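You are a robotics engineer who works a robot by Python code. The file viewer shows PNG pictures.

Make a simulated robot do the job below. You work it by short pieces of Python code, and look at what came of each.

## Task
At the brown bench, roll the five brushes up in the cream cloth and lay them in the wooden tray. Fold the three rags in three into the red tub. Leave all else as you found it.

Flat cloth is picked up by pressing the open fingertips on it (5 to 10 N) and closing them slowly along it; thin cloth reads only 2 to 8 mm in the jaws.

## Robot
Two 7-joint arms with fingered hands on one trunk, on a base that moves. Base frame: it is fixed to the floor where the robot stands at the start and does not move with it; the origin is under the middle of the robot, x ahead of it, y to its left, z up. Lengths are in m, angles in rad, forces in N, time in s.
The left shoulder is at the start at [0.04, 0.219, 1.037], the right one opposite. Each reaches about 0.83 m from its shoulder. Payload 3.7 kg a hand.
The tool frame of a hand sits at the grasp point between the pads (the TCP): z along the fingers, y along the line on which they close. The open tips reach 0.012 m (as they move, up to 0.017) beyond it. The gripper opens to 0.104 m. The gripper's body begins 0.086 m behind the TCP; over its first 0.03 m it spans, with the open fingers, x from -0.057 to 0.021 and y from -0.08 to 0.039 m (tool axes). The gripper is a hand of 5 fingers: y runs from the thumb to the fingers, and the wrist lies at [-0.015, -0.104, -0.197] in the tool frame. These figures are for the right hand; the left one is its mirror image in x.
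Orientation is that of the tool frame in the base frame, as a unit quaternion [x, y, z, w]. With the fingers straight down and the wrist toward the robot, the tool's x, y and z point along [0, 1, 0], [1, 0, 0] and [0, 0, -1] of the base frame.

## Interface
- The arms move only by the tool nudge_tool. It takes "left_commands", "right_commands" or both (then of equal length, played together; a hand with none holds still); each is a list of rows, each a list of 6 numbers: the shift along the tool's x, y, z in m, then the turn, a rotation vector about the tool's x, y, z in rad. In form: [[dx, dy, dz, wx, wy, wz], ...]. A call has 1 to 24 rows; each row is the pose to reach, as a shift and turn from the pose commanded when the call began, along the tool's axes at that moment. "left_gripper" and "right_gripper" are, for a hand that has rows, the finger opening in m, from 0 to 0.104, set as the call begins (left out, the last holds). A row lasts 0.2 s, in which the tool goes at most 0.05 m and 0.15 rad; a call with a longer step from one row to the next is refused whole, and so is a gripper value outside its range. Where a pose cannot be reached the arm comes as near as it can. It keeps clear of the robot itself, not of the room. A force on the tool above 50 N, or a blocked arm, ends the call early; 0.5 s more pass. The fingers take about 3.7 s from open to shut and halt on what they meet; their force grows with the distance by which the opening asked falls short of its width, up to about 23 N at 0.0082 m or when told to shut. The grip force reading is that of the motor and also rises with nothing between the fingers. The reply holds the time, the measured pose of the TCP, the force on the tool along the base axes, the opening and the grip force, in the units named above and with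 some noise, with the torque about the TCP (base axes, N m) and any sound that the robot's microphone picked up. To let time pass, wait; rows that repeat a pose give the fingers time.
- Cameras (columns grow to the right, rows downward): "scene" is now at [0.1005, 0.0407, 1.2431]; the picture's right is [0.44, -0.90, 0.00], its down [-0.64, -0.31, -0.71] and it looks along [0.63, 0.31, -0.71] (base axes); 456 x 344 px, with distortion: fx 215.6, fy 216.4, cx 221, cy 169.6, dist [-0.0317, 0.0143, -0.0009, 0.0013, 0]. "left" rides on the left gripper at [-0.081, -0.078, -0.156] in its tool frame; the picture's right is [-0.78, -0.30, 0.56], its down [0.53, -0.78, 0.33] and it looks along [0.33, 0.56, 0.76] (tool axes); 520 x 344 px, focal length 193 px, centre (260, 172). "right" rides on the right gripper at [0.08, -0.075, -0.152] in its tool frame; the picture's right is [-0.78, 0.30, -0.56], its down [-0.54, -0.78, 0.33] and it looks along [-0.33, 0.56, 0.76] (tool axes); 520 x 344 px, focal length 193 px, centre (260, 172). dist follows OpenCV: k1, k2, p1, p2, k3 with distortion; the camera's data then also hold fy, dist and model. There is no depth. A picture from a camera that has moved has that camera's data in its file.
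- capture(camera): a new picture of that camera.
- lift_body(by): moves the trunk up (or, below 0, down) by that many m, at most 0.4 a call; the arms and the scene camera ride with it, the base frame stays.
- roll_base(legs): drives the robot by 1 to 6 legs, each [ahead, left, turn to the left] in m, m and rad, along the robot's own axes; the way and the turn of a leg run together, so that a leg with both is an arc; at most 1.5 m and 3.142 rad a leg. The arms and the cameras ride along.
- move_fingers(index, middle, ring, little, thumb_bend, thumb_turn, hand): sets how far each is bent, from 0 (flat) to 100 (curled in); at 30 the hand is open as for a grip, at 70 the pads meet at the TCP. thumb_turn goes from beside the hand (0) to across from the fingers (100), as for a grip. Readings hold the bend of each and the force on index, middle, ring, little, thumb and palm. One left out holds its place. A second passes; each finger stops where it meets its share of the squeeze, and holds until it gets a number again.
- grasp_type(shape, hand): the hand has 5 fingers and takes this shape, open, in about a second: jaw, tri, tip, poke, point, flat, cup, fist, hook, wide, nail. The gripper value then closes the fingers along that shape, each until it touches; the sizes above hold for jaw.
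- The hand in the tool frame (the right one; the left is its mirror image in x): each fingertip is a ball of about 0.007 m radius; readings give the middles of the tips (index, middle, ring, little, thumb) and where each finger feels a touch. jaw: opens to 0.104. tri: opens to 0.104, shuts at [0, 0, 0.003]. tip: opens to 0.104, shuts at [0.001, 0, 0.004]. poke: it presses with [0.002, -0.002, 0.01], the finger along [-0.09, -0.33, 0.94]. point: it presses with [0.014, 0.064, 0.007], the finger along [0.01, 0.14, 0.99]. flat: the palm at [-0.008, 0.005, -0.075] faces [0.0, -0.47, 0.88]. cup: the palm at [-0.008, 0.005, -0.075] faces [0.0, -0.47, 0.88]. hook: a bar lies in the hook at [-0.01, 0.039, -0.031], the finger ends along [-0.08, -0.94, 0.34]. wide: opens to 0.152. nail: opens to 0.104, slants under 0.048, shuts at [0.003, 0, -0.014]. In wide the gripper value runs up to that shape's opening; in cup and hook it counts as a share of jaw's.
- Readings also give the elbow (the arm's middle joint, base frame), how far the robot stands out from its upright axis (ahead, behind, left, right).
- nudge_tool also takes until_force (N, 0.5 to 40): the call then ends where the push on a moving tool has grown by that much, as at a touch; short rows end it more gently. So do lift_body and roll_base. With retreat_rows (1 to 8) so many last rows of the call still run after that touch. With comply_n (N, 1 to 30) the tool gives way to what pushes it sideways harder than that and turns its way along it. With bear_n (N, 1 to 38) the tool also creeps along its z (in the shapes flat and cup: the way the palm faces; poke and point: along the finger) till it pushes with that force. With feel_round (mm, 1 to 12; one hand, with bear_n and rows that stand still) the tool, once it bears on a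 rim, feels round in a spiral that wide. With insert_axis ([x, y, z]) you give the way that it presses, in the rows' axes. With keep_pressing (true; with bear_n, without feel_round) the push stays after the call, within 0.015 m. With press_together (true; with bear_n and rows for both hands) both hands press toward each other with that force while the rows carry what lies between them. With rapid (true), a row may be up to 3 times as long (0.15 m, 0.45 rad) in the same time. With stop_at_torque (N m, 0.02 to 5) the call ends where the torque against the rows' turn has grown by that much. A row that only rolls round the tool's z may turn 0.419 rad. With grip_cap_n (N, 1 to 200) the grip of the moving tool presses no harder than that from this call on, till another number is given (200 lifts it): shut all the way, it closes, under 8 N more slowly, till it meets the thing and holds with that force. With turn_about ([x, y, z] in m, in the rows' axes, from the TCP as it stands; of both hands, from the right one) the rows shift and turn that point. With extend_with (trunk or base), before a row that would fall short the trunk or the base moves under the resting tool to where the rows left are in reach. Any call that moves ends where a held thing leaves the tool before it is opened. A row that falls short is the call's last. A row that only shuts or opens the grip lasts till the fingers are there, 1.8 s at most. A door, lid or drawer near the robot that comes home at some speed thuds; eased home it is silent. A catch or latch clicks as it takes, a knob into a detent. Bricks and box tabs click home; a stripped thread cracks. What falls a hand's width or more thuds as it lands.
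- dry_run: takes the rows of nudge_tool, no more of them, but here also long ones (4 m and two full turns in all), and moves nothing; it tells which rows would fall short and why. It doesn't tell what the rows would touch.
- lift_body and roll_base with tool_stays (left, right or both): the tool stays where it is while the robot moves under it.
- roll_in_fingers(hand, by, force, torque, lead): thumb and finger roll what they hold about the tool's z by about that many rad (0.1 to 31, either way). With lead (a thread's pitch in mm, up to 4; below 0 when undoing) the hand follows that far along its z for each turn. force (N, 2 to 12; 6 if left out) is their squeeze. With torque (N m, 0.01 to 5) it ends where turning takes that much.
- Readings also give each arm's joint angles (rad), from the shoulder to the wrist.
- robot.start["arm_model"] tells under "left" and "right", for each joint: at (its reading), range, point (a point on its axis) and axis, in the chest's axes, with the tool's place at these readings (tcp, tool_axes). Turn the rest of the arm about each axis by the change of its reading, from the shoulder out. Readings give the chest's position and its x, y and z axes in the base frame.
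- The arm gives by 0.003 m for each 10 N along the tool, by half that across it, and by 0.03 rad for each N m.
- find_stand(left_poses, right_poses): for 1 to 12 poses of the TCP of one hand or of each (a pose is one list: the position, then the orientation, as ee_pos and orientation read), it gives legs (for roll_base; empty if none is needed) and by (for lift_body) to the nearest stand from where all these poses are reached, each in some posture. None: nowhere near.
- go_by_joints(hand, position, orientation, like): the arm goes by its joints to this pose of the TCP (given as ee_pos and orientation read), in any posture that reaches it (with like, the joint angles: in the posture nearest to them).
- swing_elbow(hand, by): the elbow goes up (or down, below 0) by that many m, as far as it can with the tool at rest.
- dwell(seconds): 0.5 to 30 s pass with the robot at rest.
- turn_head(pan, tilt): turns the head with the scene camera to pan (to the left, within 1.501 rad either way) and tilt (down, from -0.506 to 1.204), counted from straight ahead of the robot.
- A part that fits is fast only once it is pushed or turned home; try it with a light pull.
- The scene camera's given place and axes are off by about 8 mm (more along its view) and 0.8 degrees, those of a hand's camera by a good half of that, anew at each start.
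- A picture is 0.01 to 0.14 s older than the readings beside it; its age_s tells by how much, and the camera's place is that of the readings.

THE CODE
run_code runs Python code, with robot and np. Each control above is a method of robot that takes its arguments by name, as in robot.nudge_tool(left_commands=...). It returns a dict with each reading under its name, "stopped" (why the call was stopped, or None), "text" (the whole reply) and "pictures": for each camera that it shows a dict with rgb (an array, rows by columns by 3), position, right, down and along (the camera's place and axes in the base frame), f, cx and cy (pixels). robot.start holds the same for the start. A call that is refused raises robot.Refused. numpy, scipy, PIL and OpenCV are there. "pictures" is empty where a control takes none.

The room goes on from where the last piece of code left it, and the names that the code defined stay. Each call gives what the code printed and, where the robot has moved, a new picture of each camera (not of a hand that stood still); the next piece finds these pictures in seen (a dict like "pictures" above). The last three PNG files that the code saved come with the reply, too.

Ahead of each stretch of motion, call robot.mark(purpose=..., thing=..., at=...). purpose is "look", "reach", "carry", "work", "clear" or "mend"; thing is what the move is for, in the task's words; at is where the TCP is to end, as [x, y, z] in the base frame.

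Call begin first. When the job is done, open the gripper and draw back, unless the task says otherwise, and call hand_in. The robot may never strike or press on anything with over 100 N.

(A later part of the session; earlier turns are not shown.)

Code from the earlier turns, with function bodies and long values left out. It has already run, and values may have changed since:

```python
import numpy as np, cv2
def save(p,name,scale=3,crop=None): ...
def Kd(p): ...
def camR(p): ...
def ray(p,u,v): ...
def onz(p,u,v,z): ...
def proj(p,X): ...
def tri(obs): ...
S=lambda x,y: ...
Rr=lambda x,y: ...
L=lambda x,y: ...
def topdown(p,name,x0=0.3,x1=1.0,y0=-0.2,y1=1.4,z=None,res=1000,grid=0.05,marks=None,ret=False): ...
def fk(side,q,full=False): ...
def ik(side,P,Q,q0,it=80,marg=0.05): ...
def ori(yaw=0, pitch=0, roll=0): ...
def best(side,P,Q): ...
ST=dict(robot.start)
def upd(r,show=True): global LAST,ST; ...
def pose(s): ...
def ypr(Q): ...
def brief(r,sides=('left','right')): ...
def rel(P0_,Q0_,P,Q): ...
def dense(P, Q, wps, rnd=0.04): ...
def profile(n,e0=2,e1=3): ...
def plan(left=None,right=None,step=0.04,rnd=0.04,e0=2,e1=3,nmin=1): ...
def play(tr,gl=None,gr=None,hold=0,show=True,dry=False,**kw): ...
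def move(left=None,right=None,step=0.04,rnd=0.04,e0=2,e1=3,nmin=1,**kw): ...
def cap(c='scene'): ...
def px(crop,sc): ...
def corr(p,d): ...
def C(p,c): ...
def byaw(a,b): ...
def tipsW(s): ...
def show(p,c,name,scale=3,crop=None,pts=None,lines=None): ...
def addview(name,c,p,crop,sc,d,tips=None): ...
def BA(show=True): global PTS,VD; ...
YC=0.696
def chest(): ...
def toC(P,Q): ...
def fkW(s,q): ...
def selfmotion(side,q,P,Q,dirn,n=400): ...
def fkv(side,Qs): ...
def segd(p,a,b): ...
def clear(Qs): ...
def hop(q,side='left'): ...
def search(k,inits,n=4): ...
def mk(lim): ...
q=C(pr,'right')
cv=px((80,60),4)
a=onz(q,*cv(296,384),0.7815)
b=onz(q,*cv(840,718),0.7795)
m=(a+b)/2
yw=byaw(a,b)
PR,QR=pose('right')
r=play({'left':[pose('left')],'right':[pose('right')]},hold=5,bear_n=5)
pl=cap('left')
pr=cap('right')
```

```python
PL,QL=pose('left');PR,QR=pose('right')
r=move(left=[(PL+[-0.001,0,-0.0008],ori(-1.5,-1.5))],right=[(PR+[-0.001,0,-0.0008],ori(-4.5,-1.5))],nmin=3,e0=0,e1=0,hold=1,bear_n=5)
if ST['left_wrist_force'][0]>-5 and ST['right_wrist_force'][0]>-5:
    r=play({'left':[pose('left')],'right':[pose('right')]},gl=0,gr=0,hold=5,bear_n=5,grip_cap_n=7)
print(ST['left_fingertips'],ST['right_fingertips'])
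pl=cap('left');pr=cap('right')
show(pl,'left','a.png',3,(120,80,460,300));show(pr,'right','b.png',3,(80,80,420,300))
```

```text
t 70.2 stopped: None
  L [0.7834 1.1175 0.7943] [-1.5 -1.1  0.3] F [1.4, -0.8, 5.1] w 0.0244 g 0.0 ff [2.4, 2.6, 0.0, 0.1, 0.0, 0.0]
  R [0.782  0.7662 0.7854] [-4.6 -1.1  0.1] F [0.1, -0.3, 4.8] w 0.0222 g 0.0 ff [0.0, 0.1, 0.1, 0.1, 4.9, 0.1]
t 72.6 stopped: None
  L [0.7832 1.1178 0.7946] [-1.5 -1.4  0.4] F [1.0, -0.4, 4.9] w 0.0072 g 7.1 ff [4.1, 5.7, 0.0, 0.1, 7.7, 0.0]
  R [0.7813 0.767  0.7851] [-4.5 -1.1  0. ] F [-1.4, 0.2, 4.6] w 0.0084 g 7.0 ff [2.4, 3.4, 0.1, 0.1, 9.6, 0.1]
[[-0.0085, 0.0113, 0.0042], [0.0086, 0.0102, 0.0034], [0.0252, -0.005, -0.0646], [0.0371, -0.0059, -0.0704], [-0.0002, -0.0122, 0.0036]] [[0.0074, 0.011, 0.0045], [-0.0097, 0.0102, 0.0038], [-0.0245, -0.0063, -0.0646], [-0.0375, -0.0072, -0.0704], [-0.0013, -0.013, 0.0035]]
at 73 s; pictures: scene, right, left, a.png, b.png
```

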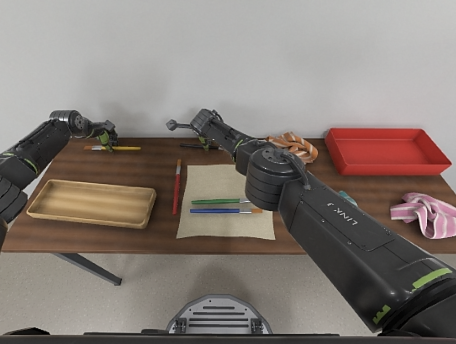

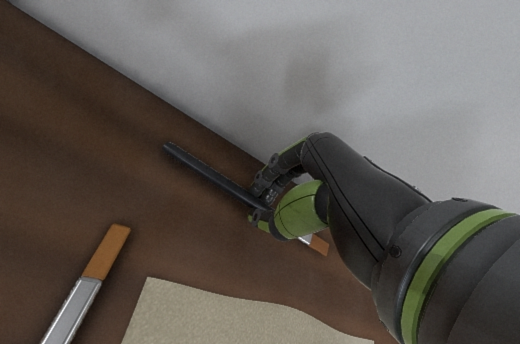

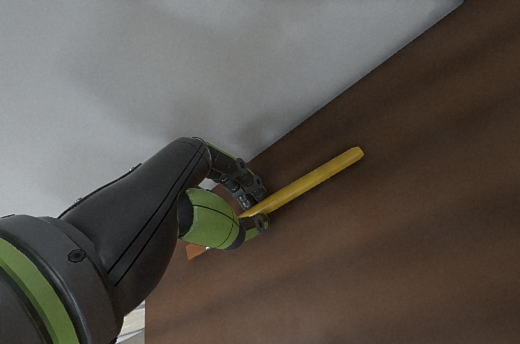

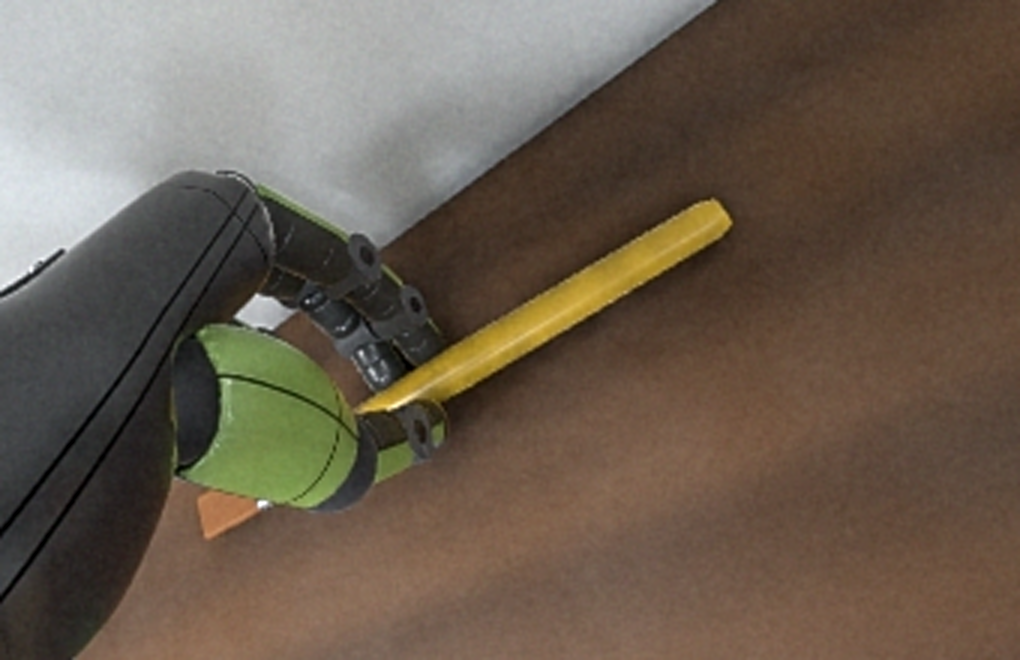

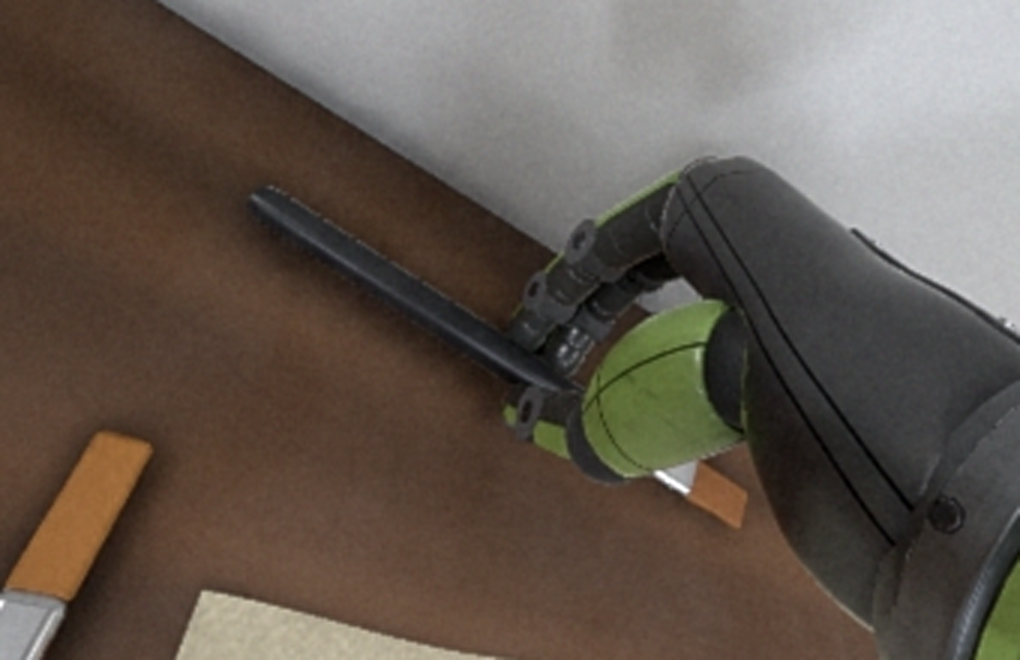

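```python
robot.mark(purpose='carry',thing='black brush',at=[0.54,YC+0.004,0.805])
r=move(left=[([0.781,1.118,0.825],ori(-1.5,-1)),([0.70,1.09,0.835],ori(0))],right=[([0.780,0.767,0.825],ori(-4.5,-1)),([0.56,YC+0.004,0.83],ori(0)),([0.54,YC+0.004,0.812],ori(0))],step=0.03,rnd=0.03,e0=4,e1=4)
pr=cap('right');show(pr,'right','b.png',4,(80,60,400,320))
topdown(C(pr,'right'),'a.png',0.46,0.62,0.54,0.86,z=0.787,res=4000,grid=0.02)
```

```text
t 76.5 stopped: None
  L [0.6989 1.0901 0.8325] [ 0.  -0.4 -0.1] F [0.0, -0.2, -0.2] w 0.006 g 7.3 ff [2.9, 3.6, 0.0, 0.0, 6.7, 0.1]
  R [0.5395 0.6999 0.8096] [-0.3 -0.2 -0. ] F [0.5, -0.3, -0.4] w 0.0084 g 6.4 ff [3.0, 3.8, 0.0, 0.1, 6.7, 0.0]
at 76 s; pictures: scene, right, left, b.png, a.png
```

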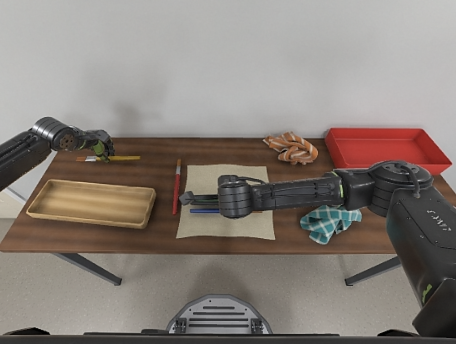

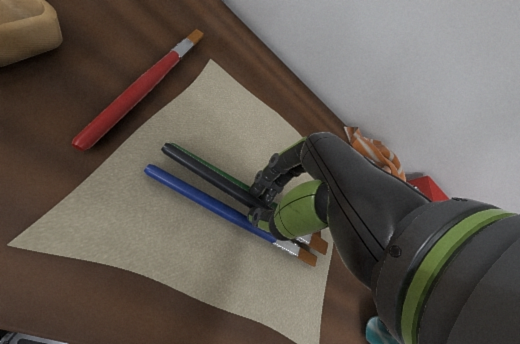

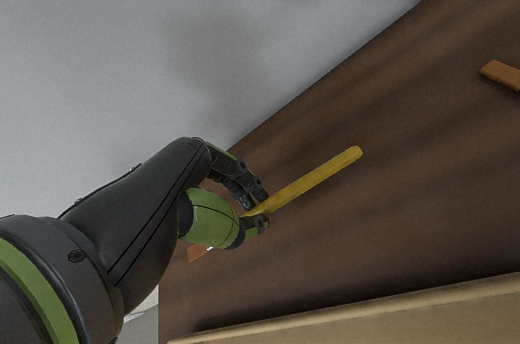

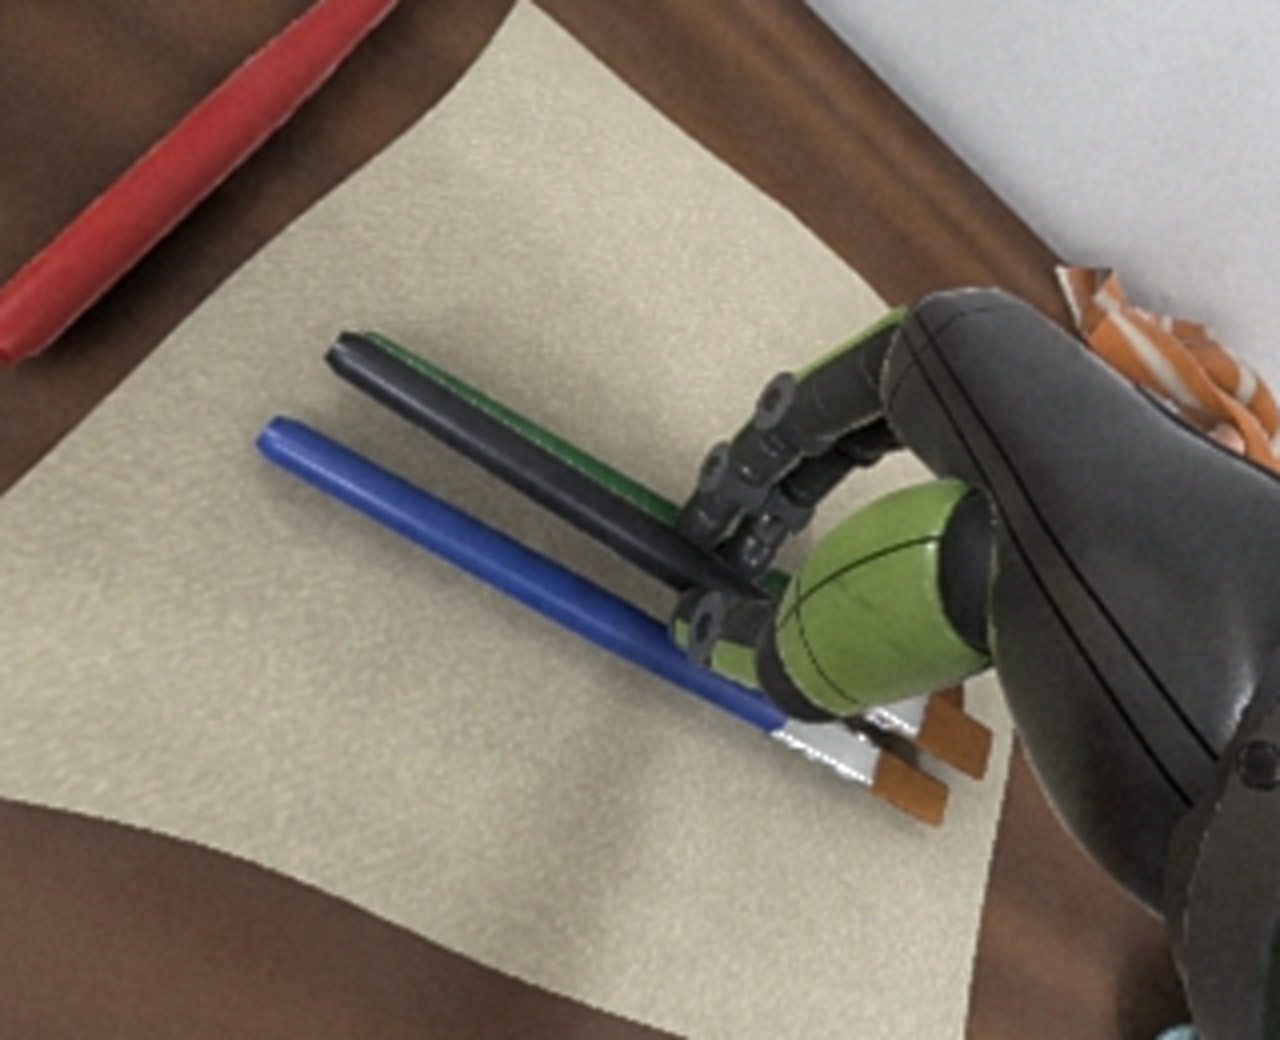

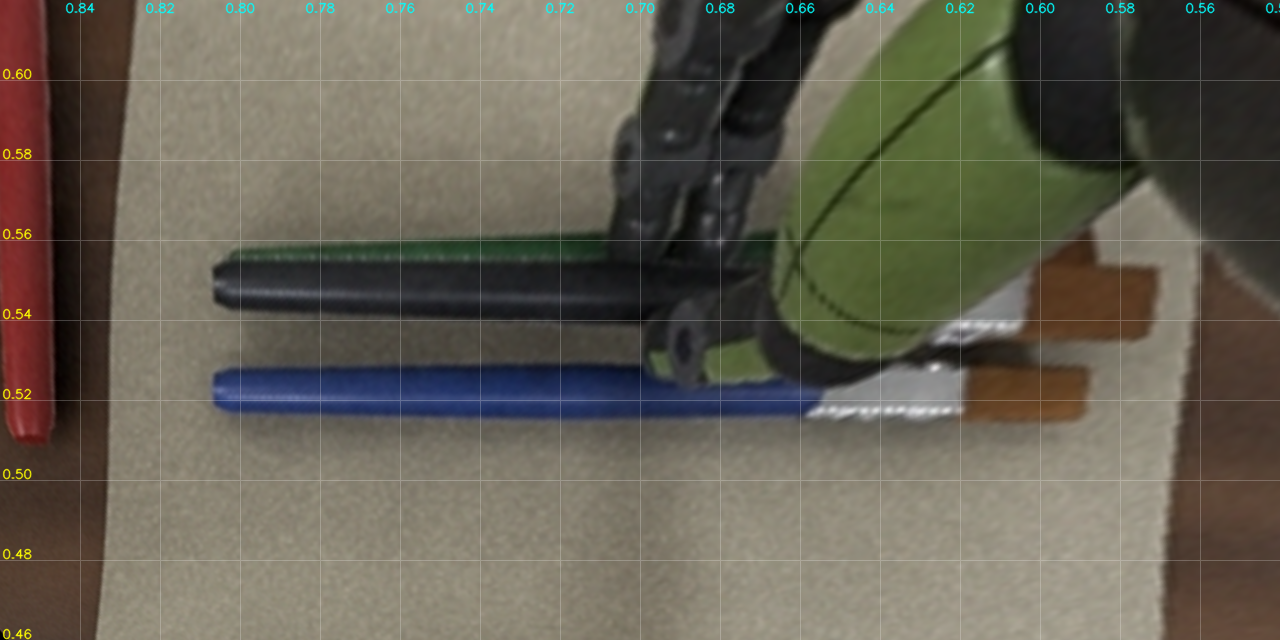

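```python
r=move(right=[([0.5375,YC+0.004,0.8045],ori(1.2))],step=0.005,e0=0,e1=2)
robot.mark(purpose='clear',thing='black brush',at=[0.50,0.44,0.90])
r=play({'right':[pose('right')]},gr=0.02,hold=1,show=False)
r=move(right=[([0.5375,YC+0.004,0.86],ori(1)),([0.52,0.52,0.885],ori(0))],step=0.04,rnd=0.04,e0=3,e1=1,show=False)
robot.mark(purpose='carry',thing='yellow brush',at=[0.532,YC,0.815])
r=move(right=[([0.50,0.43,0.89],ori(0))],left=[([0.66,0.95,0.85],ori(0)),([0.533,YC+0.01,0.85],ori(0)),([0.532,YC-0.002,0.822],ori(0))],step=0.035,rnd=0.04,e0=2,e1=4)
pl=cap('left');show(pl,'left','b.png',4,(140,60,460,320))
topdown(C(pl,'left'),'a.png',0.46,0.62,0.54,0.86,z=0.788,res=4000,grid=0.02)
```

```text
t 77.4 stopped: None
  R [0.5376 0.7004 0.8068] [ 1.3 -0.2 -0.1] F [0.8, 0.1, 4.5] w 0.0086 g 6.6 ff [2.9, 4.3, 0.0, 0.0, 11.8, 0.1]
t 84.6 stopped: None
  L [0.5323 0.6945 0.8209] [ 0.1 -0.1  0.1] F [0.0, -0.1, 0.1] w 0.0 g 3.3 ff [0.1, 0.0, 0.0, 0.0, 0.0, 0.0]
  R [0.4996 0.4298 0.8896] [ 0.2  0.2 -0. ] F [0.4, 0.1, 0.0] w 0.0208 g 0.1 ff [0.0, 0.0, 0.0, 0.1, 0.1, 0.0]
at 85 s; pictures: scene, right, left, b.png, a.png
```

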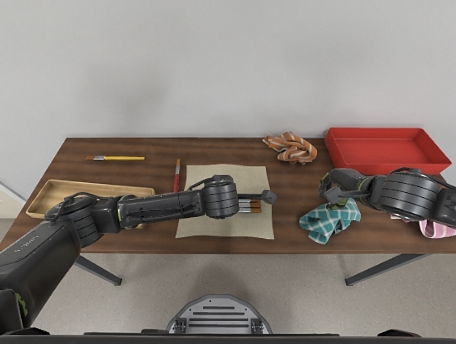

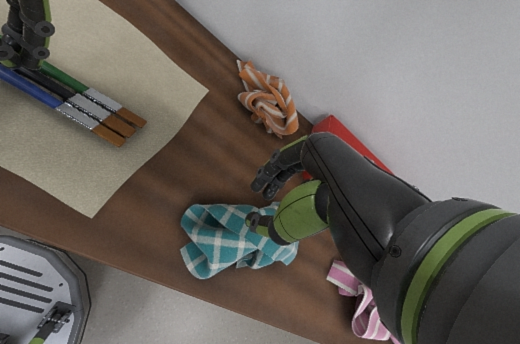

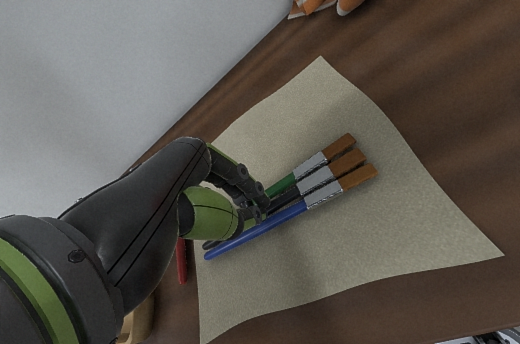

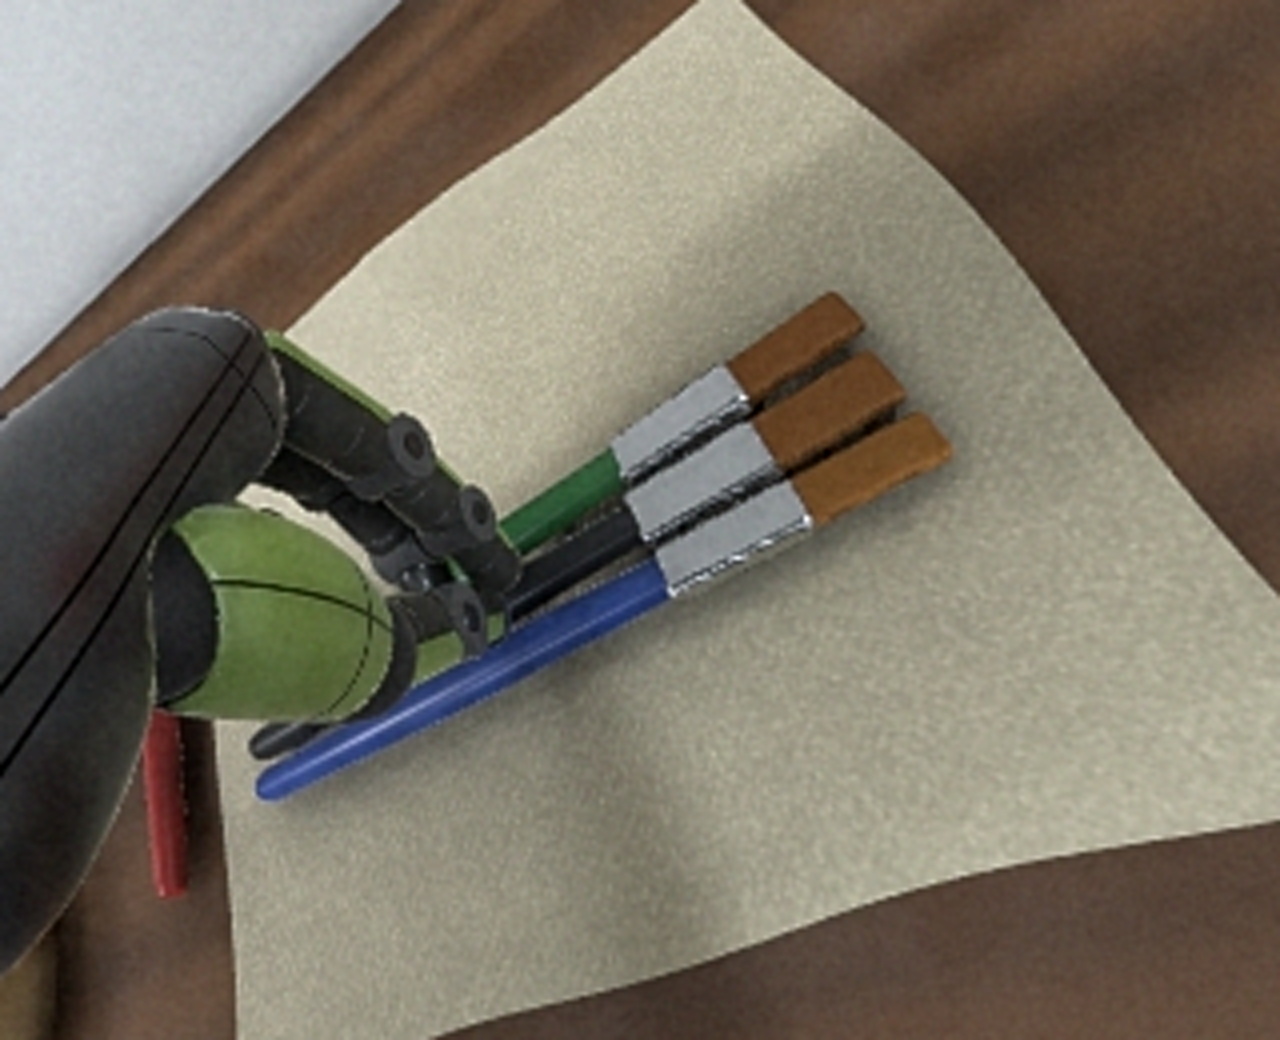

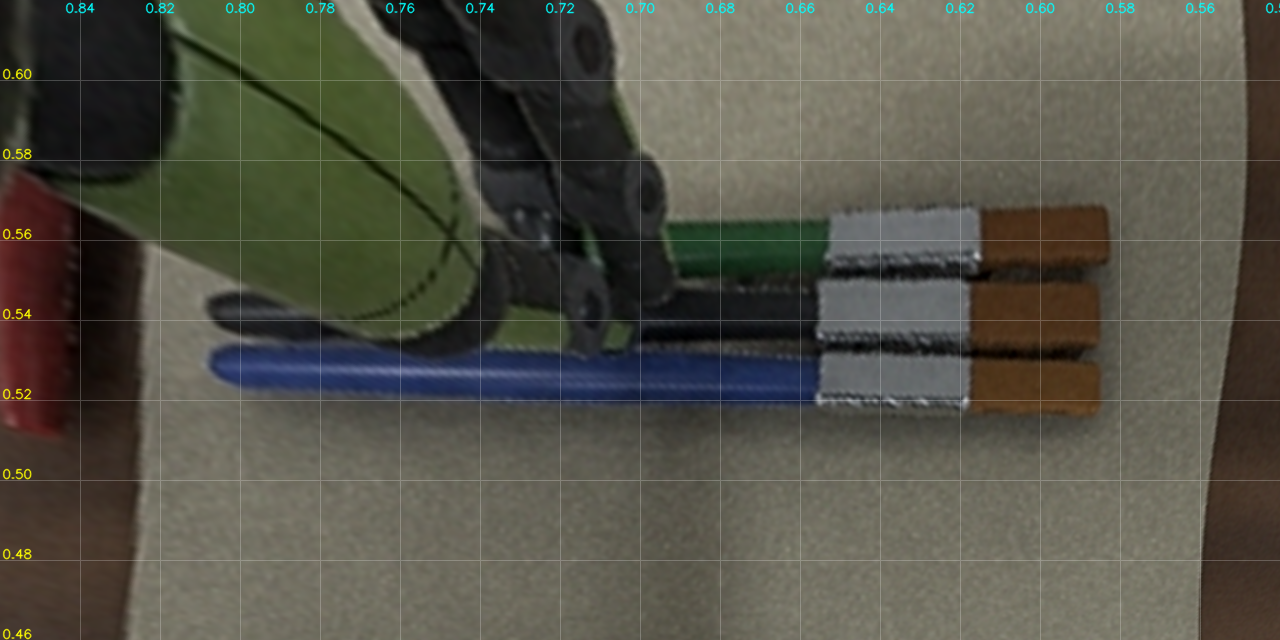

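```python
class Halt(Exception):pass
def must(r):
    if r['stopped']: brief(r);raise Halt(r['stopped'])
    return r
robot.mark(purpose='reach',thing='red brush',at=[0.618,0.857,0.78])
r=must(move(left=[([0.535,0.70,0.87],ori(0)),([0.60,0.84,0.87],ori(-70))],step=0.045,rnd=0.03,gl=0.05,show=False))
upd(robot.grasp_type(shape='nail',hand='left'),False)
r=must(move(left=[([0.618,0.857,0.85],ori(-87)),([0.618,0.857,0.81],ori(-87))],step=0.02,rnd=0.03,gl=0.024,nmin=11))
print(ST['left_fingertips'],ST['left_joint angles'])
pl=cap('left');show(pl,'left','b.png',3,pts=tipsW('left'))
topdown(C(pl,'left'),'a.png',0.48,0.76,0.76,0.94,z=0.786,res=3500,grid=0.02)
```

```text
t 91.2 stopped: None
  L [0.6176 0.8571 0.8099] [-87.1  -0.2  -0.2] F [0.3, -0.2, 0.1] w 0.0246 g 0.1 ff [0.1, 0.0, 0.1, 0.0, 0.0, 0.0]
[[-0.0017, 0.0198, -0.0141], [0.0092, -0.0043, -0.0481], [0.0249, -0.0066, -0.0561], [0.0367, -0.0086, -0.0623], [-0.0025, -0.0198, -0.0155]] [1.019, 0.686, -1.234, 1.379, 1.714, -1.084, -1.04]
at 91 s; pictures: scene, left, b.png, a.png
```

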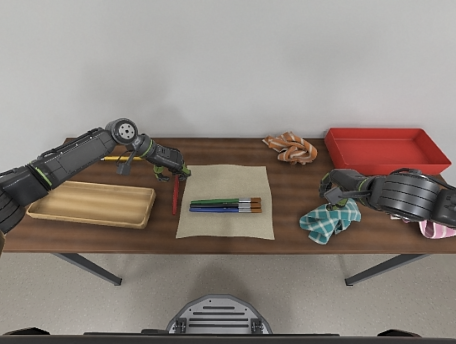

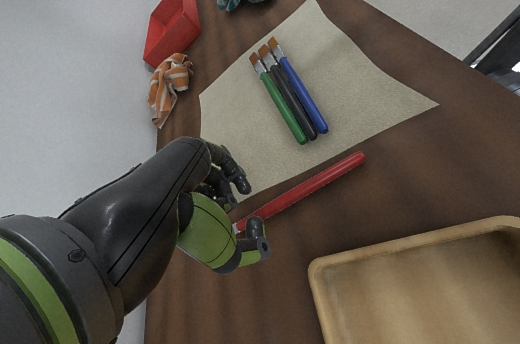

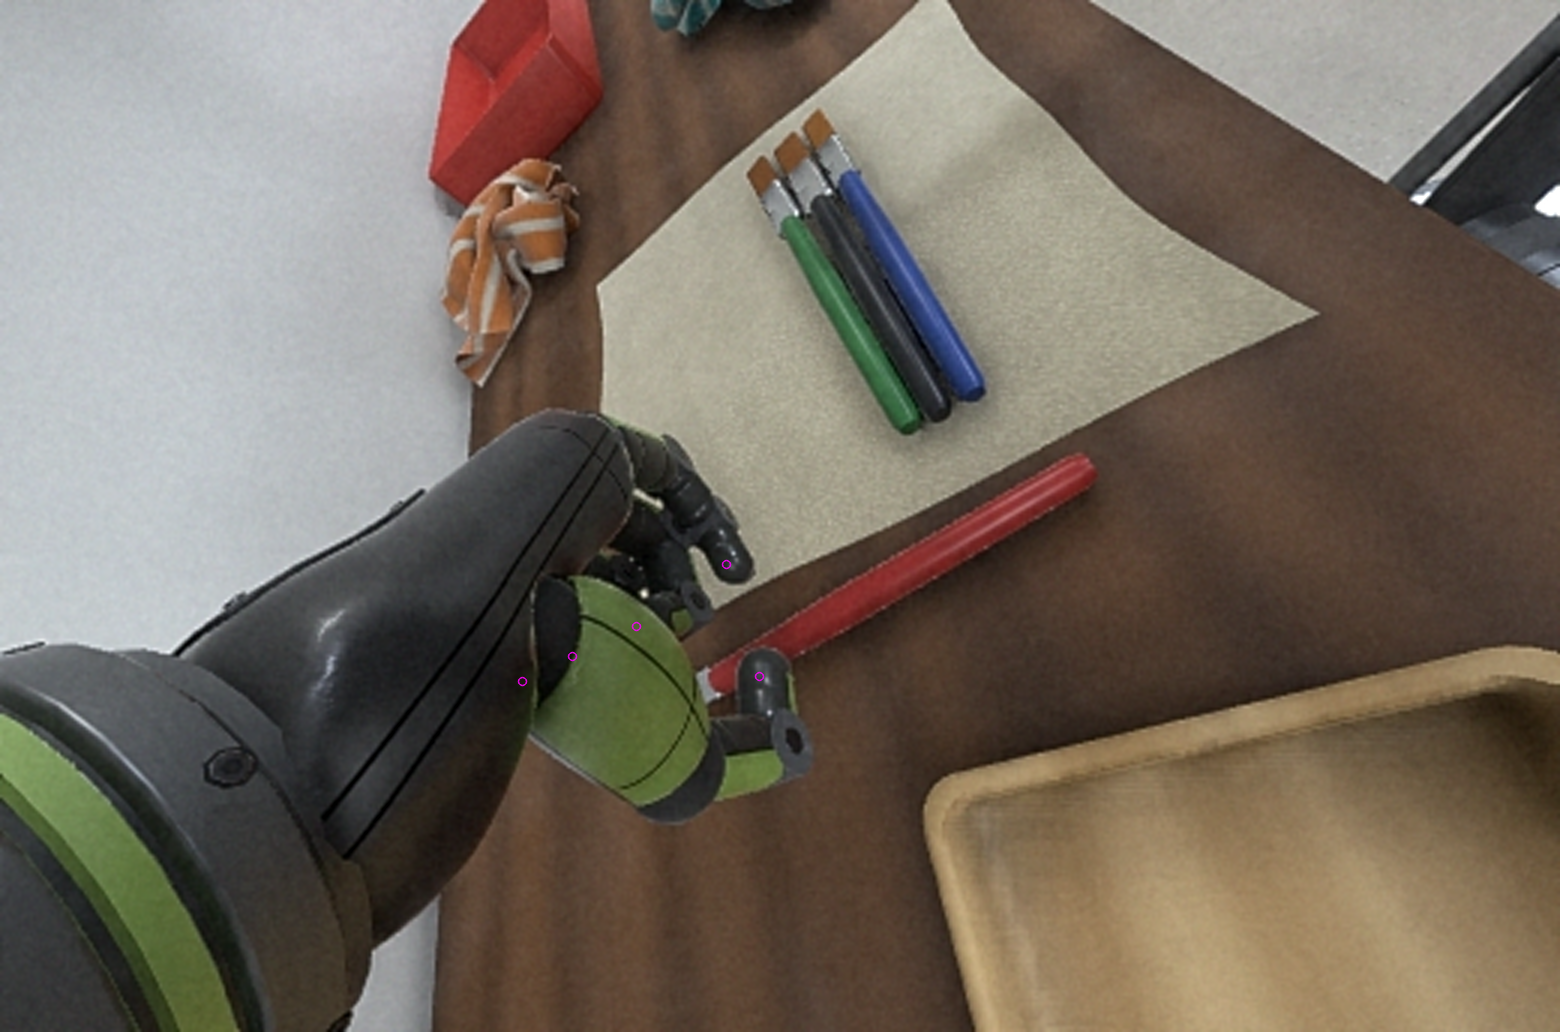

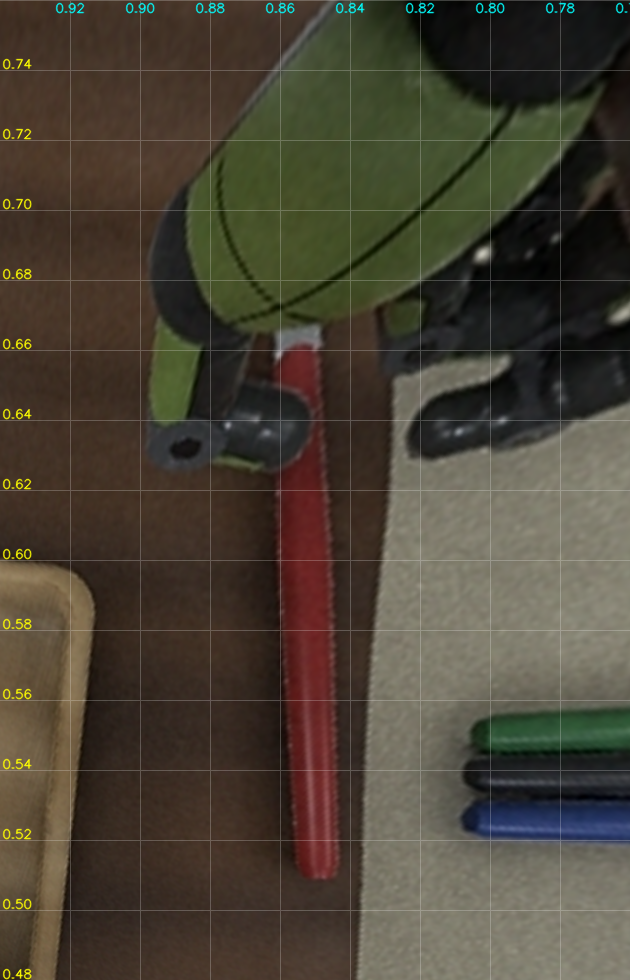

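```python
r=must(move(left=[([0.621,0.8555,0.779],ori(-87.7))],step=0.012,e0=1,e1=2,show=False))
r=must(play({'left':[pose('left')]},hold=4,bear_n=3))
r=must(play({'left':[pose('left')]},gl=0,hold=6,bear_n=3,grip_cap_n=5))
print(ST['left_fingertips'])
robot.mark(purpose='carry',thing='red brush',at=[0.548,YC,0.80])
PL,QL=pose('left')
r=must(move(left=[(PL+[0,0,0.028],QL)],step=0.008,e0=1,e1=0))
pl=cap('left');show(pl,'left','b.png',4,(140,100,460,300))
```

```text
t 93.6 stopped: None
  L [0.6209 0.8558 0.7738] [-87.6  -0.2   0.1] F [0.1, -0.3, 1.5] w 0.0248 g 0.1 ff [1.4, 0.0, 0.1, 0.0, 0.1, 0.0]
t 95.9 stopped: None
  L [0.6211 0.8556 0.7734] [-87.5  -0.2   0.1] F [1.2, -0.6, 2.8] w 0.0102 g 5.2 ff [6.0, 0.0, 0.1, 0.0, 3.5, 0.0]
[[-0.0041, 0.0115, -0.0147], [0.0096, -0.0025, -0.0572], [0.0246, -0.0057, -0.0639], [0.0367, -0.0059, -0.0686], [-0.0026, -0.0129, -0.0161]]
t 97.1 stopped: None
  L [0.6214 0.8562 0.8   ] [-87.6  -0.3   0.1] F [0.1, 0.1, -0.1] w 0.0098 g 4.9 ff [3.3, 0.0, 0.0, 0.0, 3.3, 0.0]
at 97 s; pictures: scene, left, b.png
```

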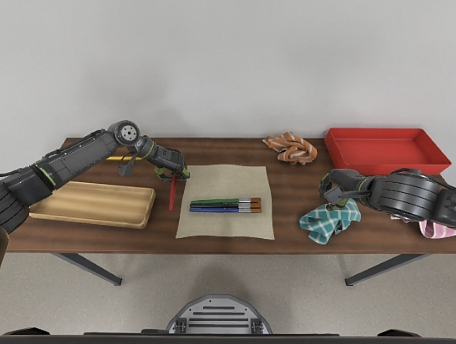

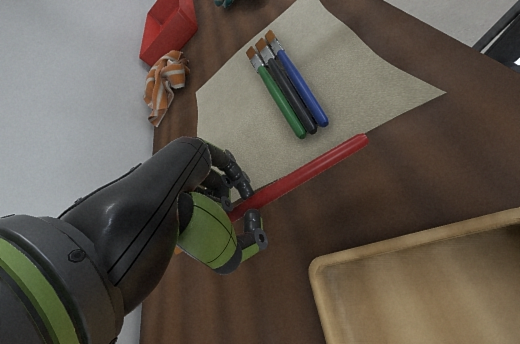

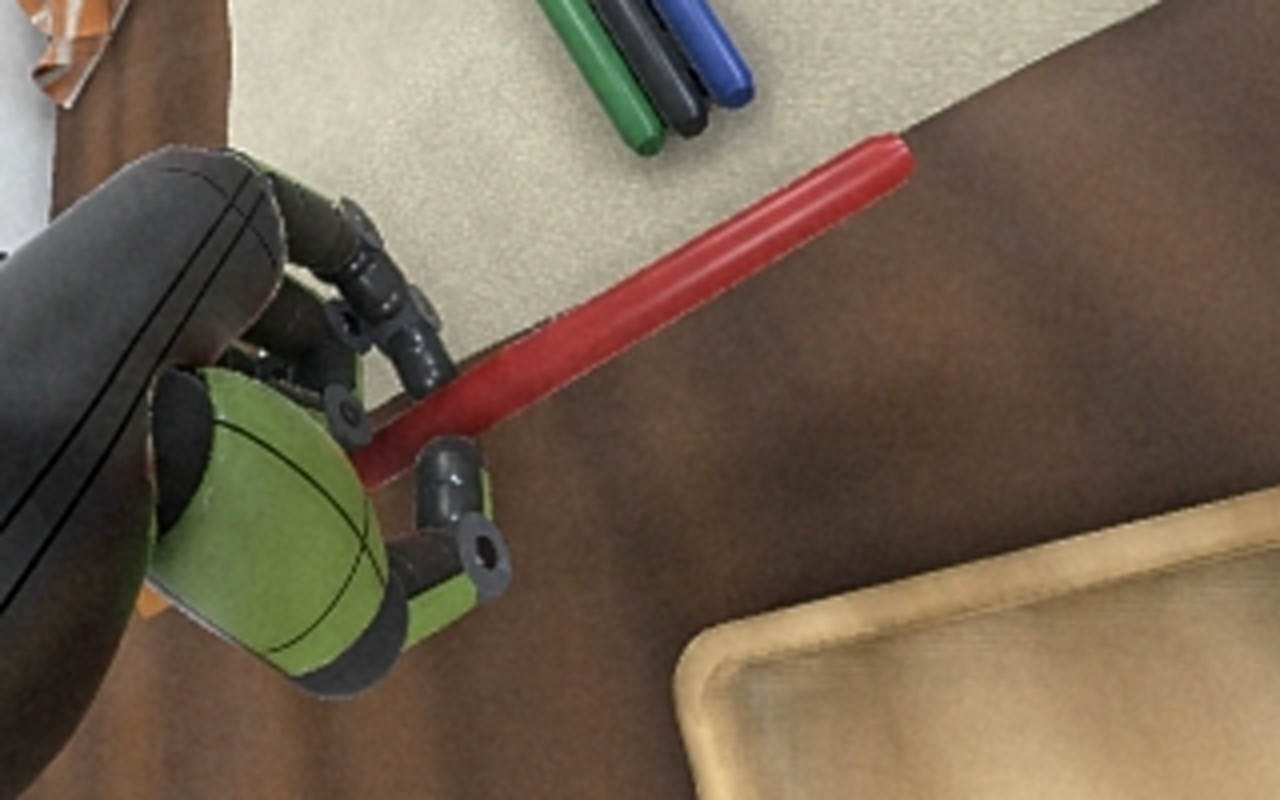

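```python
r=must(move(left=[([0.59,0.79,0.815],ori(-50)),([0.549,YC+0.002,0.812],ori(0)),([0.549,YC+0.002,0.797],ori(0))],step=0.04,rnd=0.02,e0=2,e1=3))
pl=cap('left');show(pl,'left','b.png',4,(140,60,460,320))
topdown(C(pl,'left'),'a.png',0.46,0.62,0.54,0.86,z=0.788,res=4000,grid=0.02)
```

```text
t 100.6 stopped: None
  L [0.549  0.6978 0.7974] [-0.2  0.1 -0.4] F [0.2, 0.1, 0.1] w 0.0098 g 5.4 ff [3.2, 0.0, 0.0, 0.0, 3.3, 0.1]
at 101 s; pictures: scene, left, b.png, a.png
```

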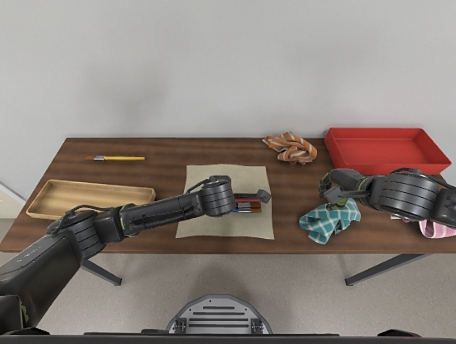

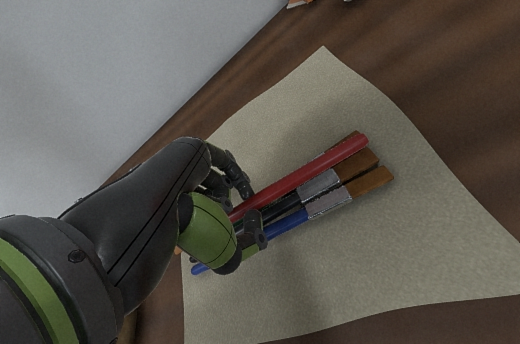

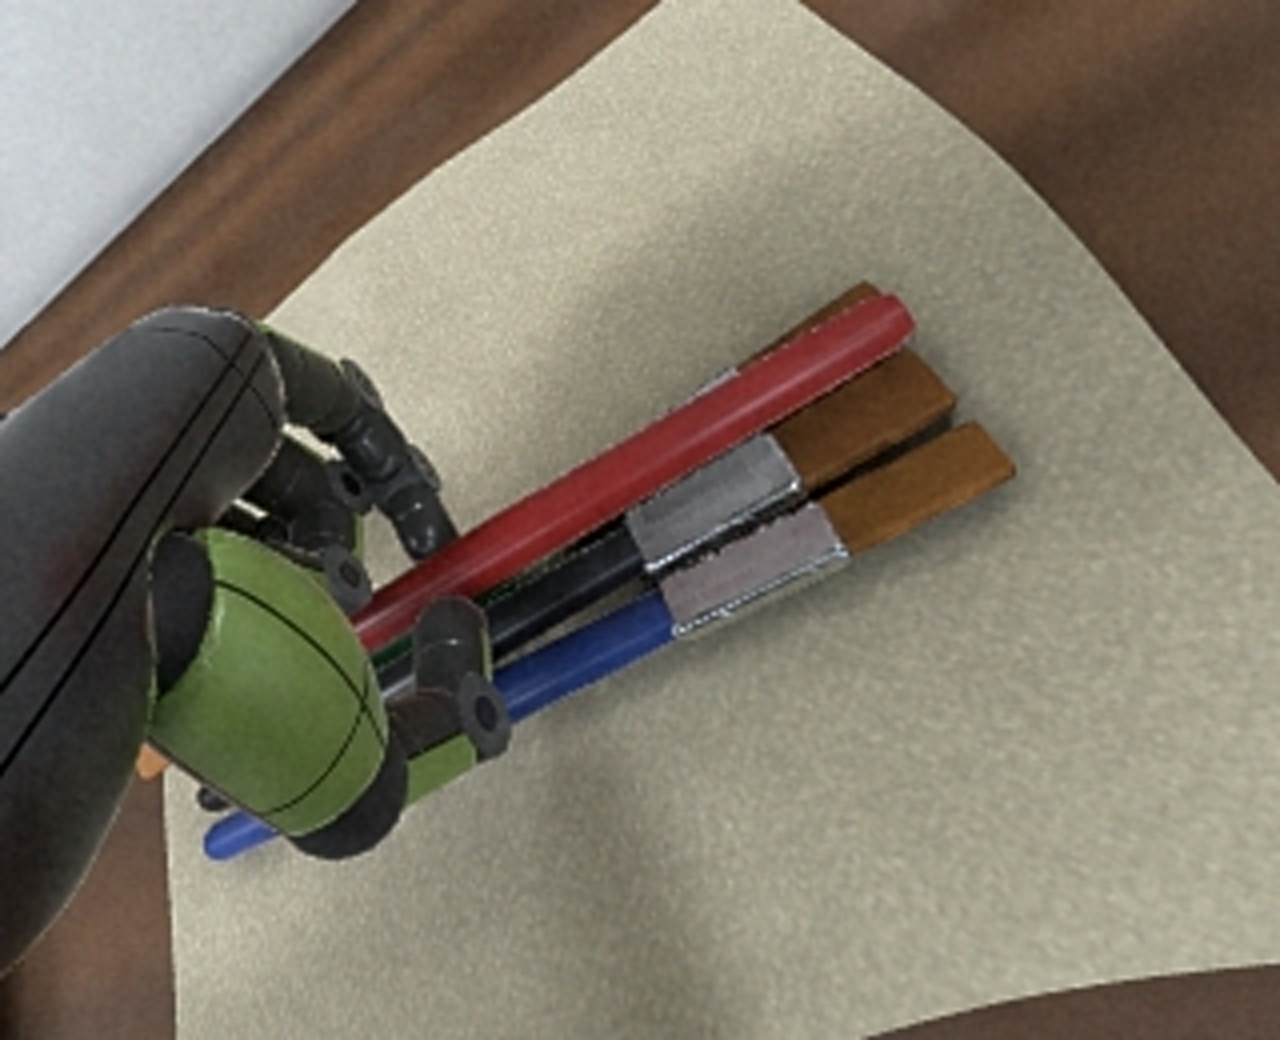

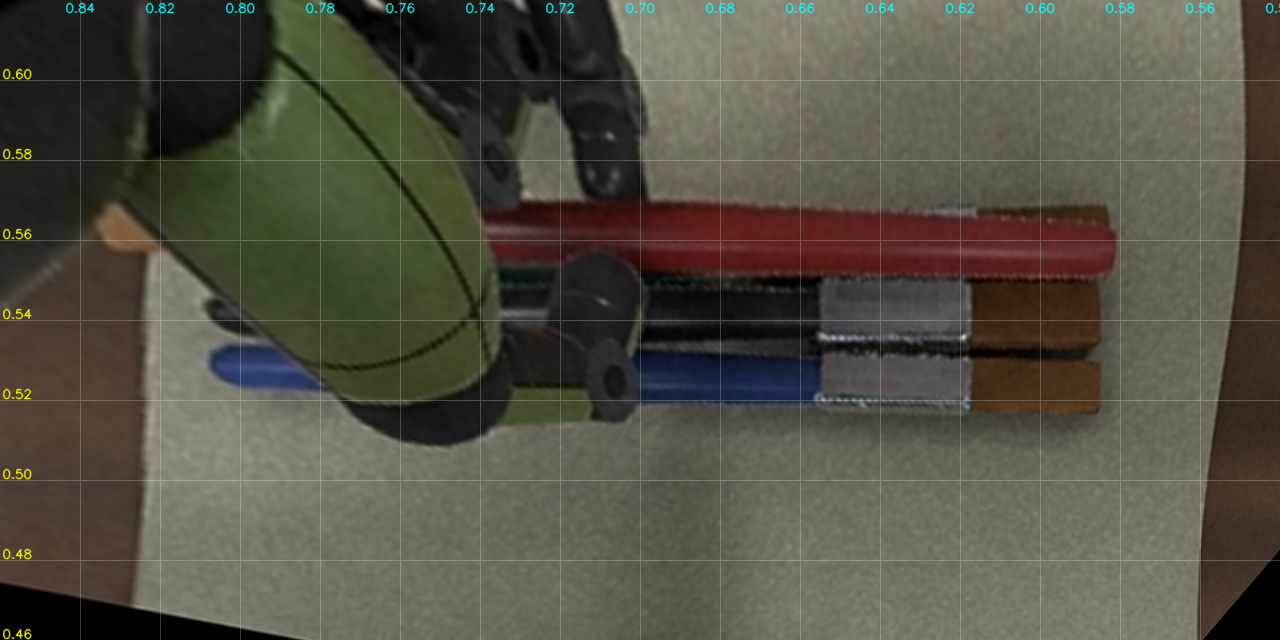

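```python
r=move(left=[([0.550,YC+0.002,0.793],ori(2.8)),([0.550,YC+0.002,0.7845],ori(2.8))],step=0.004,e0=0,e1=0,until_force=1.0)
robot.mark(purpose='clear',thing='red brush',at=[0.55,YC,0.84])
r=must(play({'left':[pose('left')]},gl=0.022,hold=2,show=False))
ps=cap('scene');q=C(ps,'scene');a=onz(q,144.5,157.8,0.786);b=onz(q,86,158.3,0.784);print(a,b,byaw(a,b))
m=(a+b)/2
robot.mark(purpose='reach',thing='yellow brush',at=[m[0],m[1],0.78])
r=must(move(left=[([0.55,YC,0.845],ori(2)),([m[0]-0.01,m[1]-0.02,0.86],ori(0)),([m[0],m[1],0.81],ori(0))],step=0.045,rnd=0.04,e0=3,e1=3))
pl=cap('left');show(pl,'left','b.png',4,(140,100,460,300))
topdown(C(pl,'left'),'a.png',0.64,0.78,0.95,1.25,z=0.788,res=4000,grid=0.02)
save(cap('scene'),'c.png',6,(150,150,300,250))
```

```text
t 102.5 stopped: stopped in row 6 (left hand): the force on the tool changed by as much as was asked; the commanded pose now lies on the row's line, as far along as the tool got
  L [0.5496 0.6977 0.7887] [ 2.8 -0.2  0.1] F [0.2, 0.0, 0.4] w 0.0096 g 5.2 ff [4.4, 0.1, 0.0, 0.0, 3.9, 0.0]
[0.7302 0.9867 0.786 ] [0.7294 1.2031 0.784 ] 0.20975631626482577
t 107.5 stopped: None
  L [0.729  1.0957 0.8098] [ 0.2  0.2 -0.1] F [0.1, 0.0, 0.2] w 0.0228 g 0.1 ff [0.1, 0.0, 0.1, 0.0, 0.1, 0.0]
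at 108 s; pictures: scene, left, b.png, a.png, c.png
```

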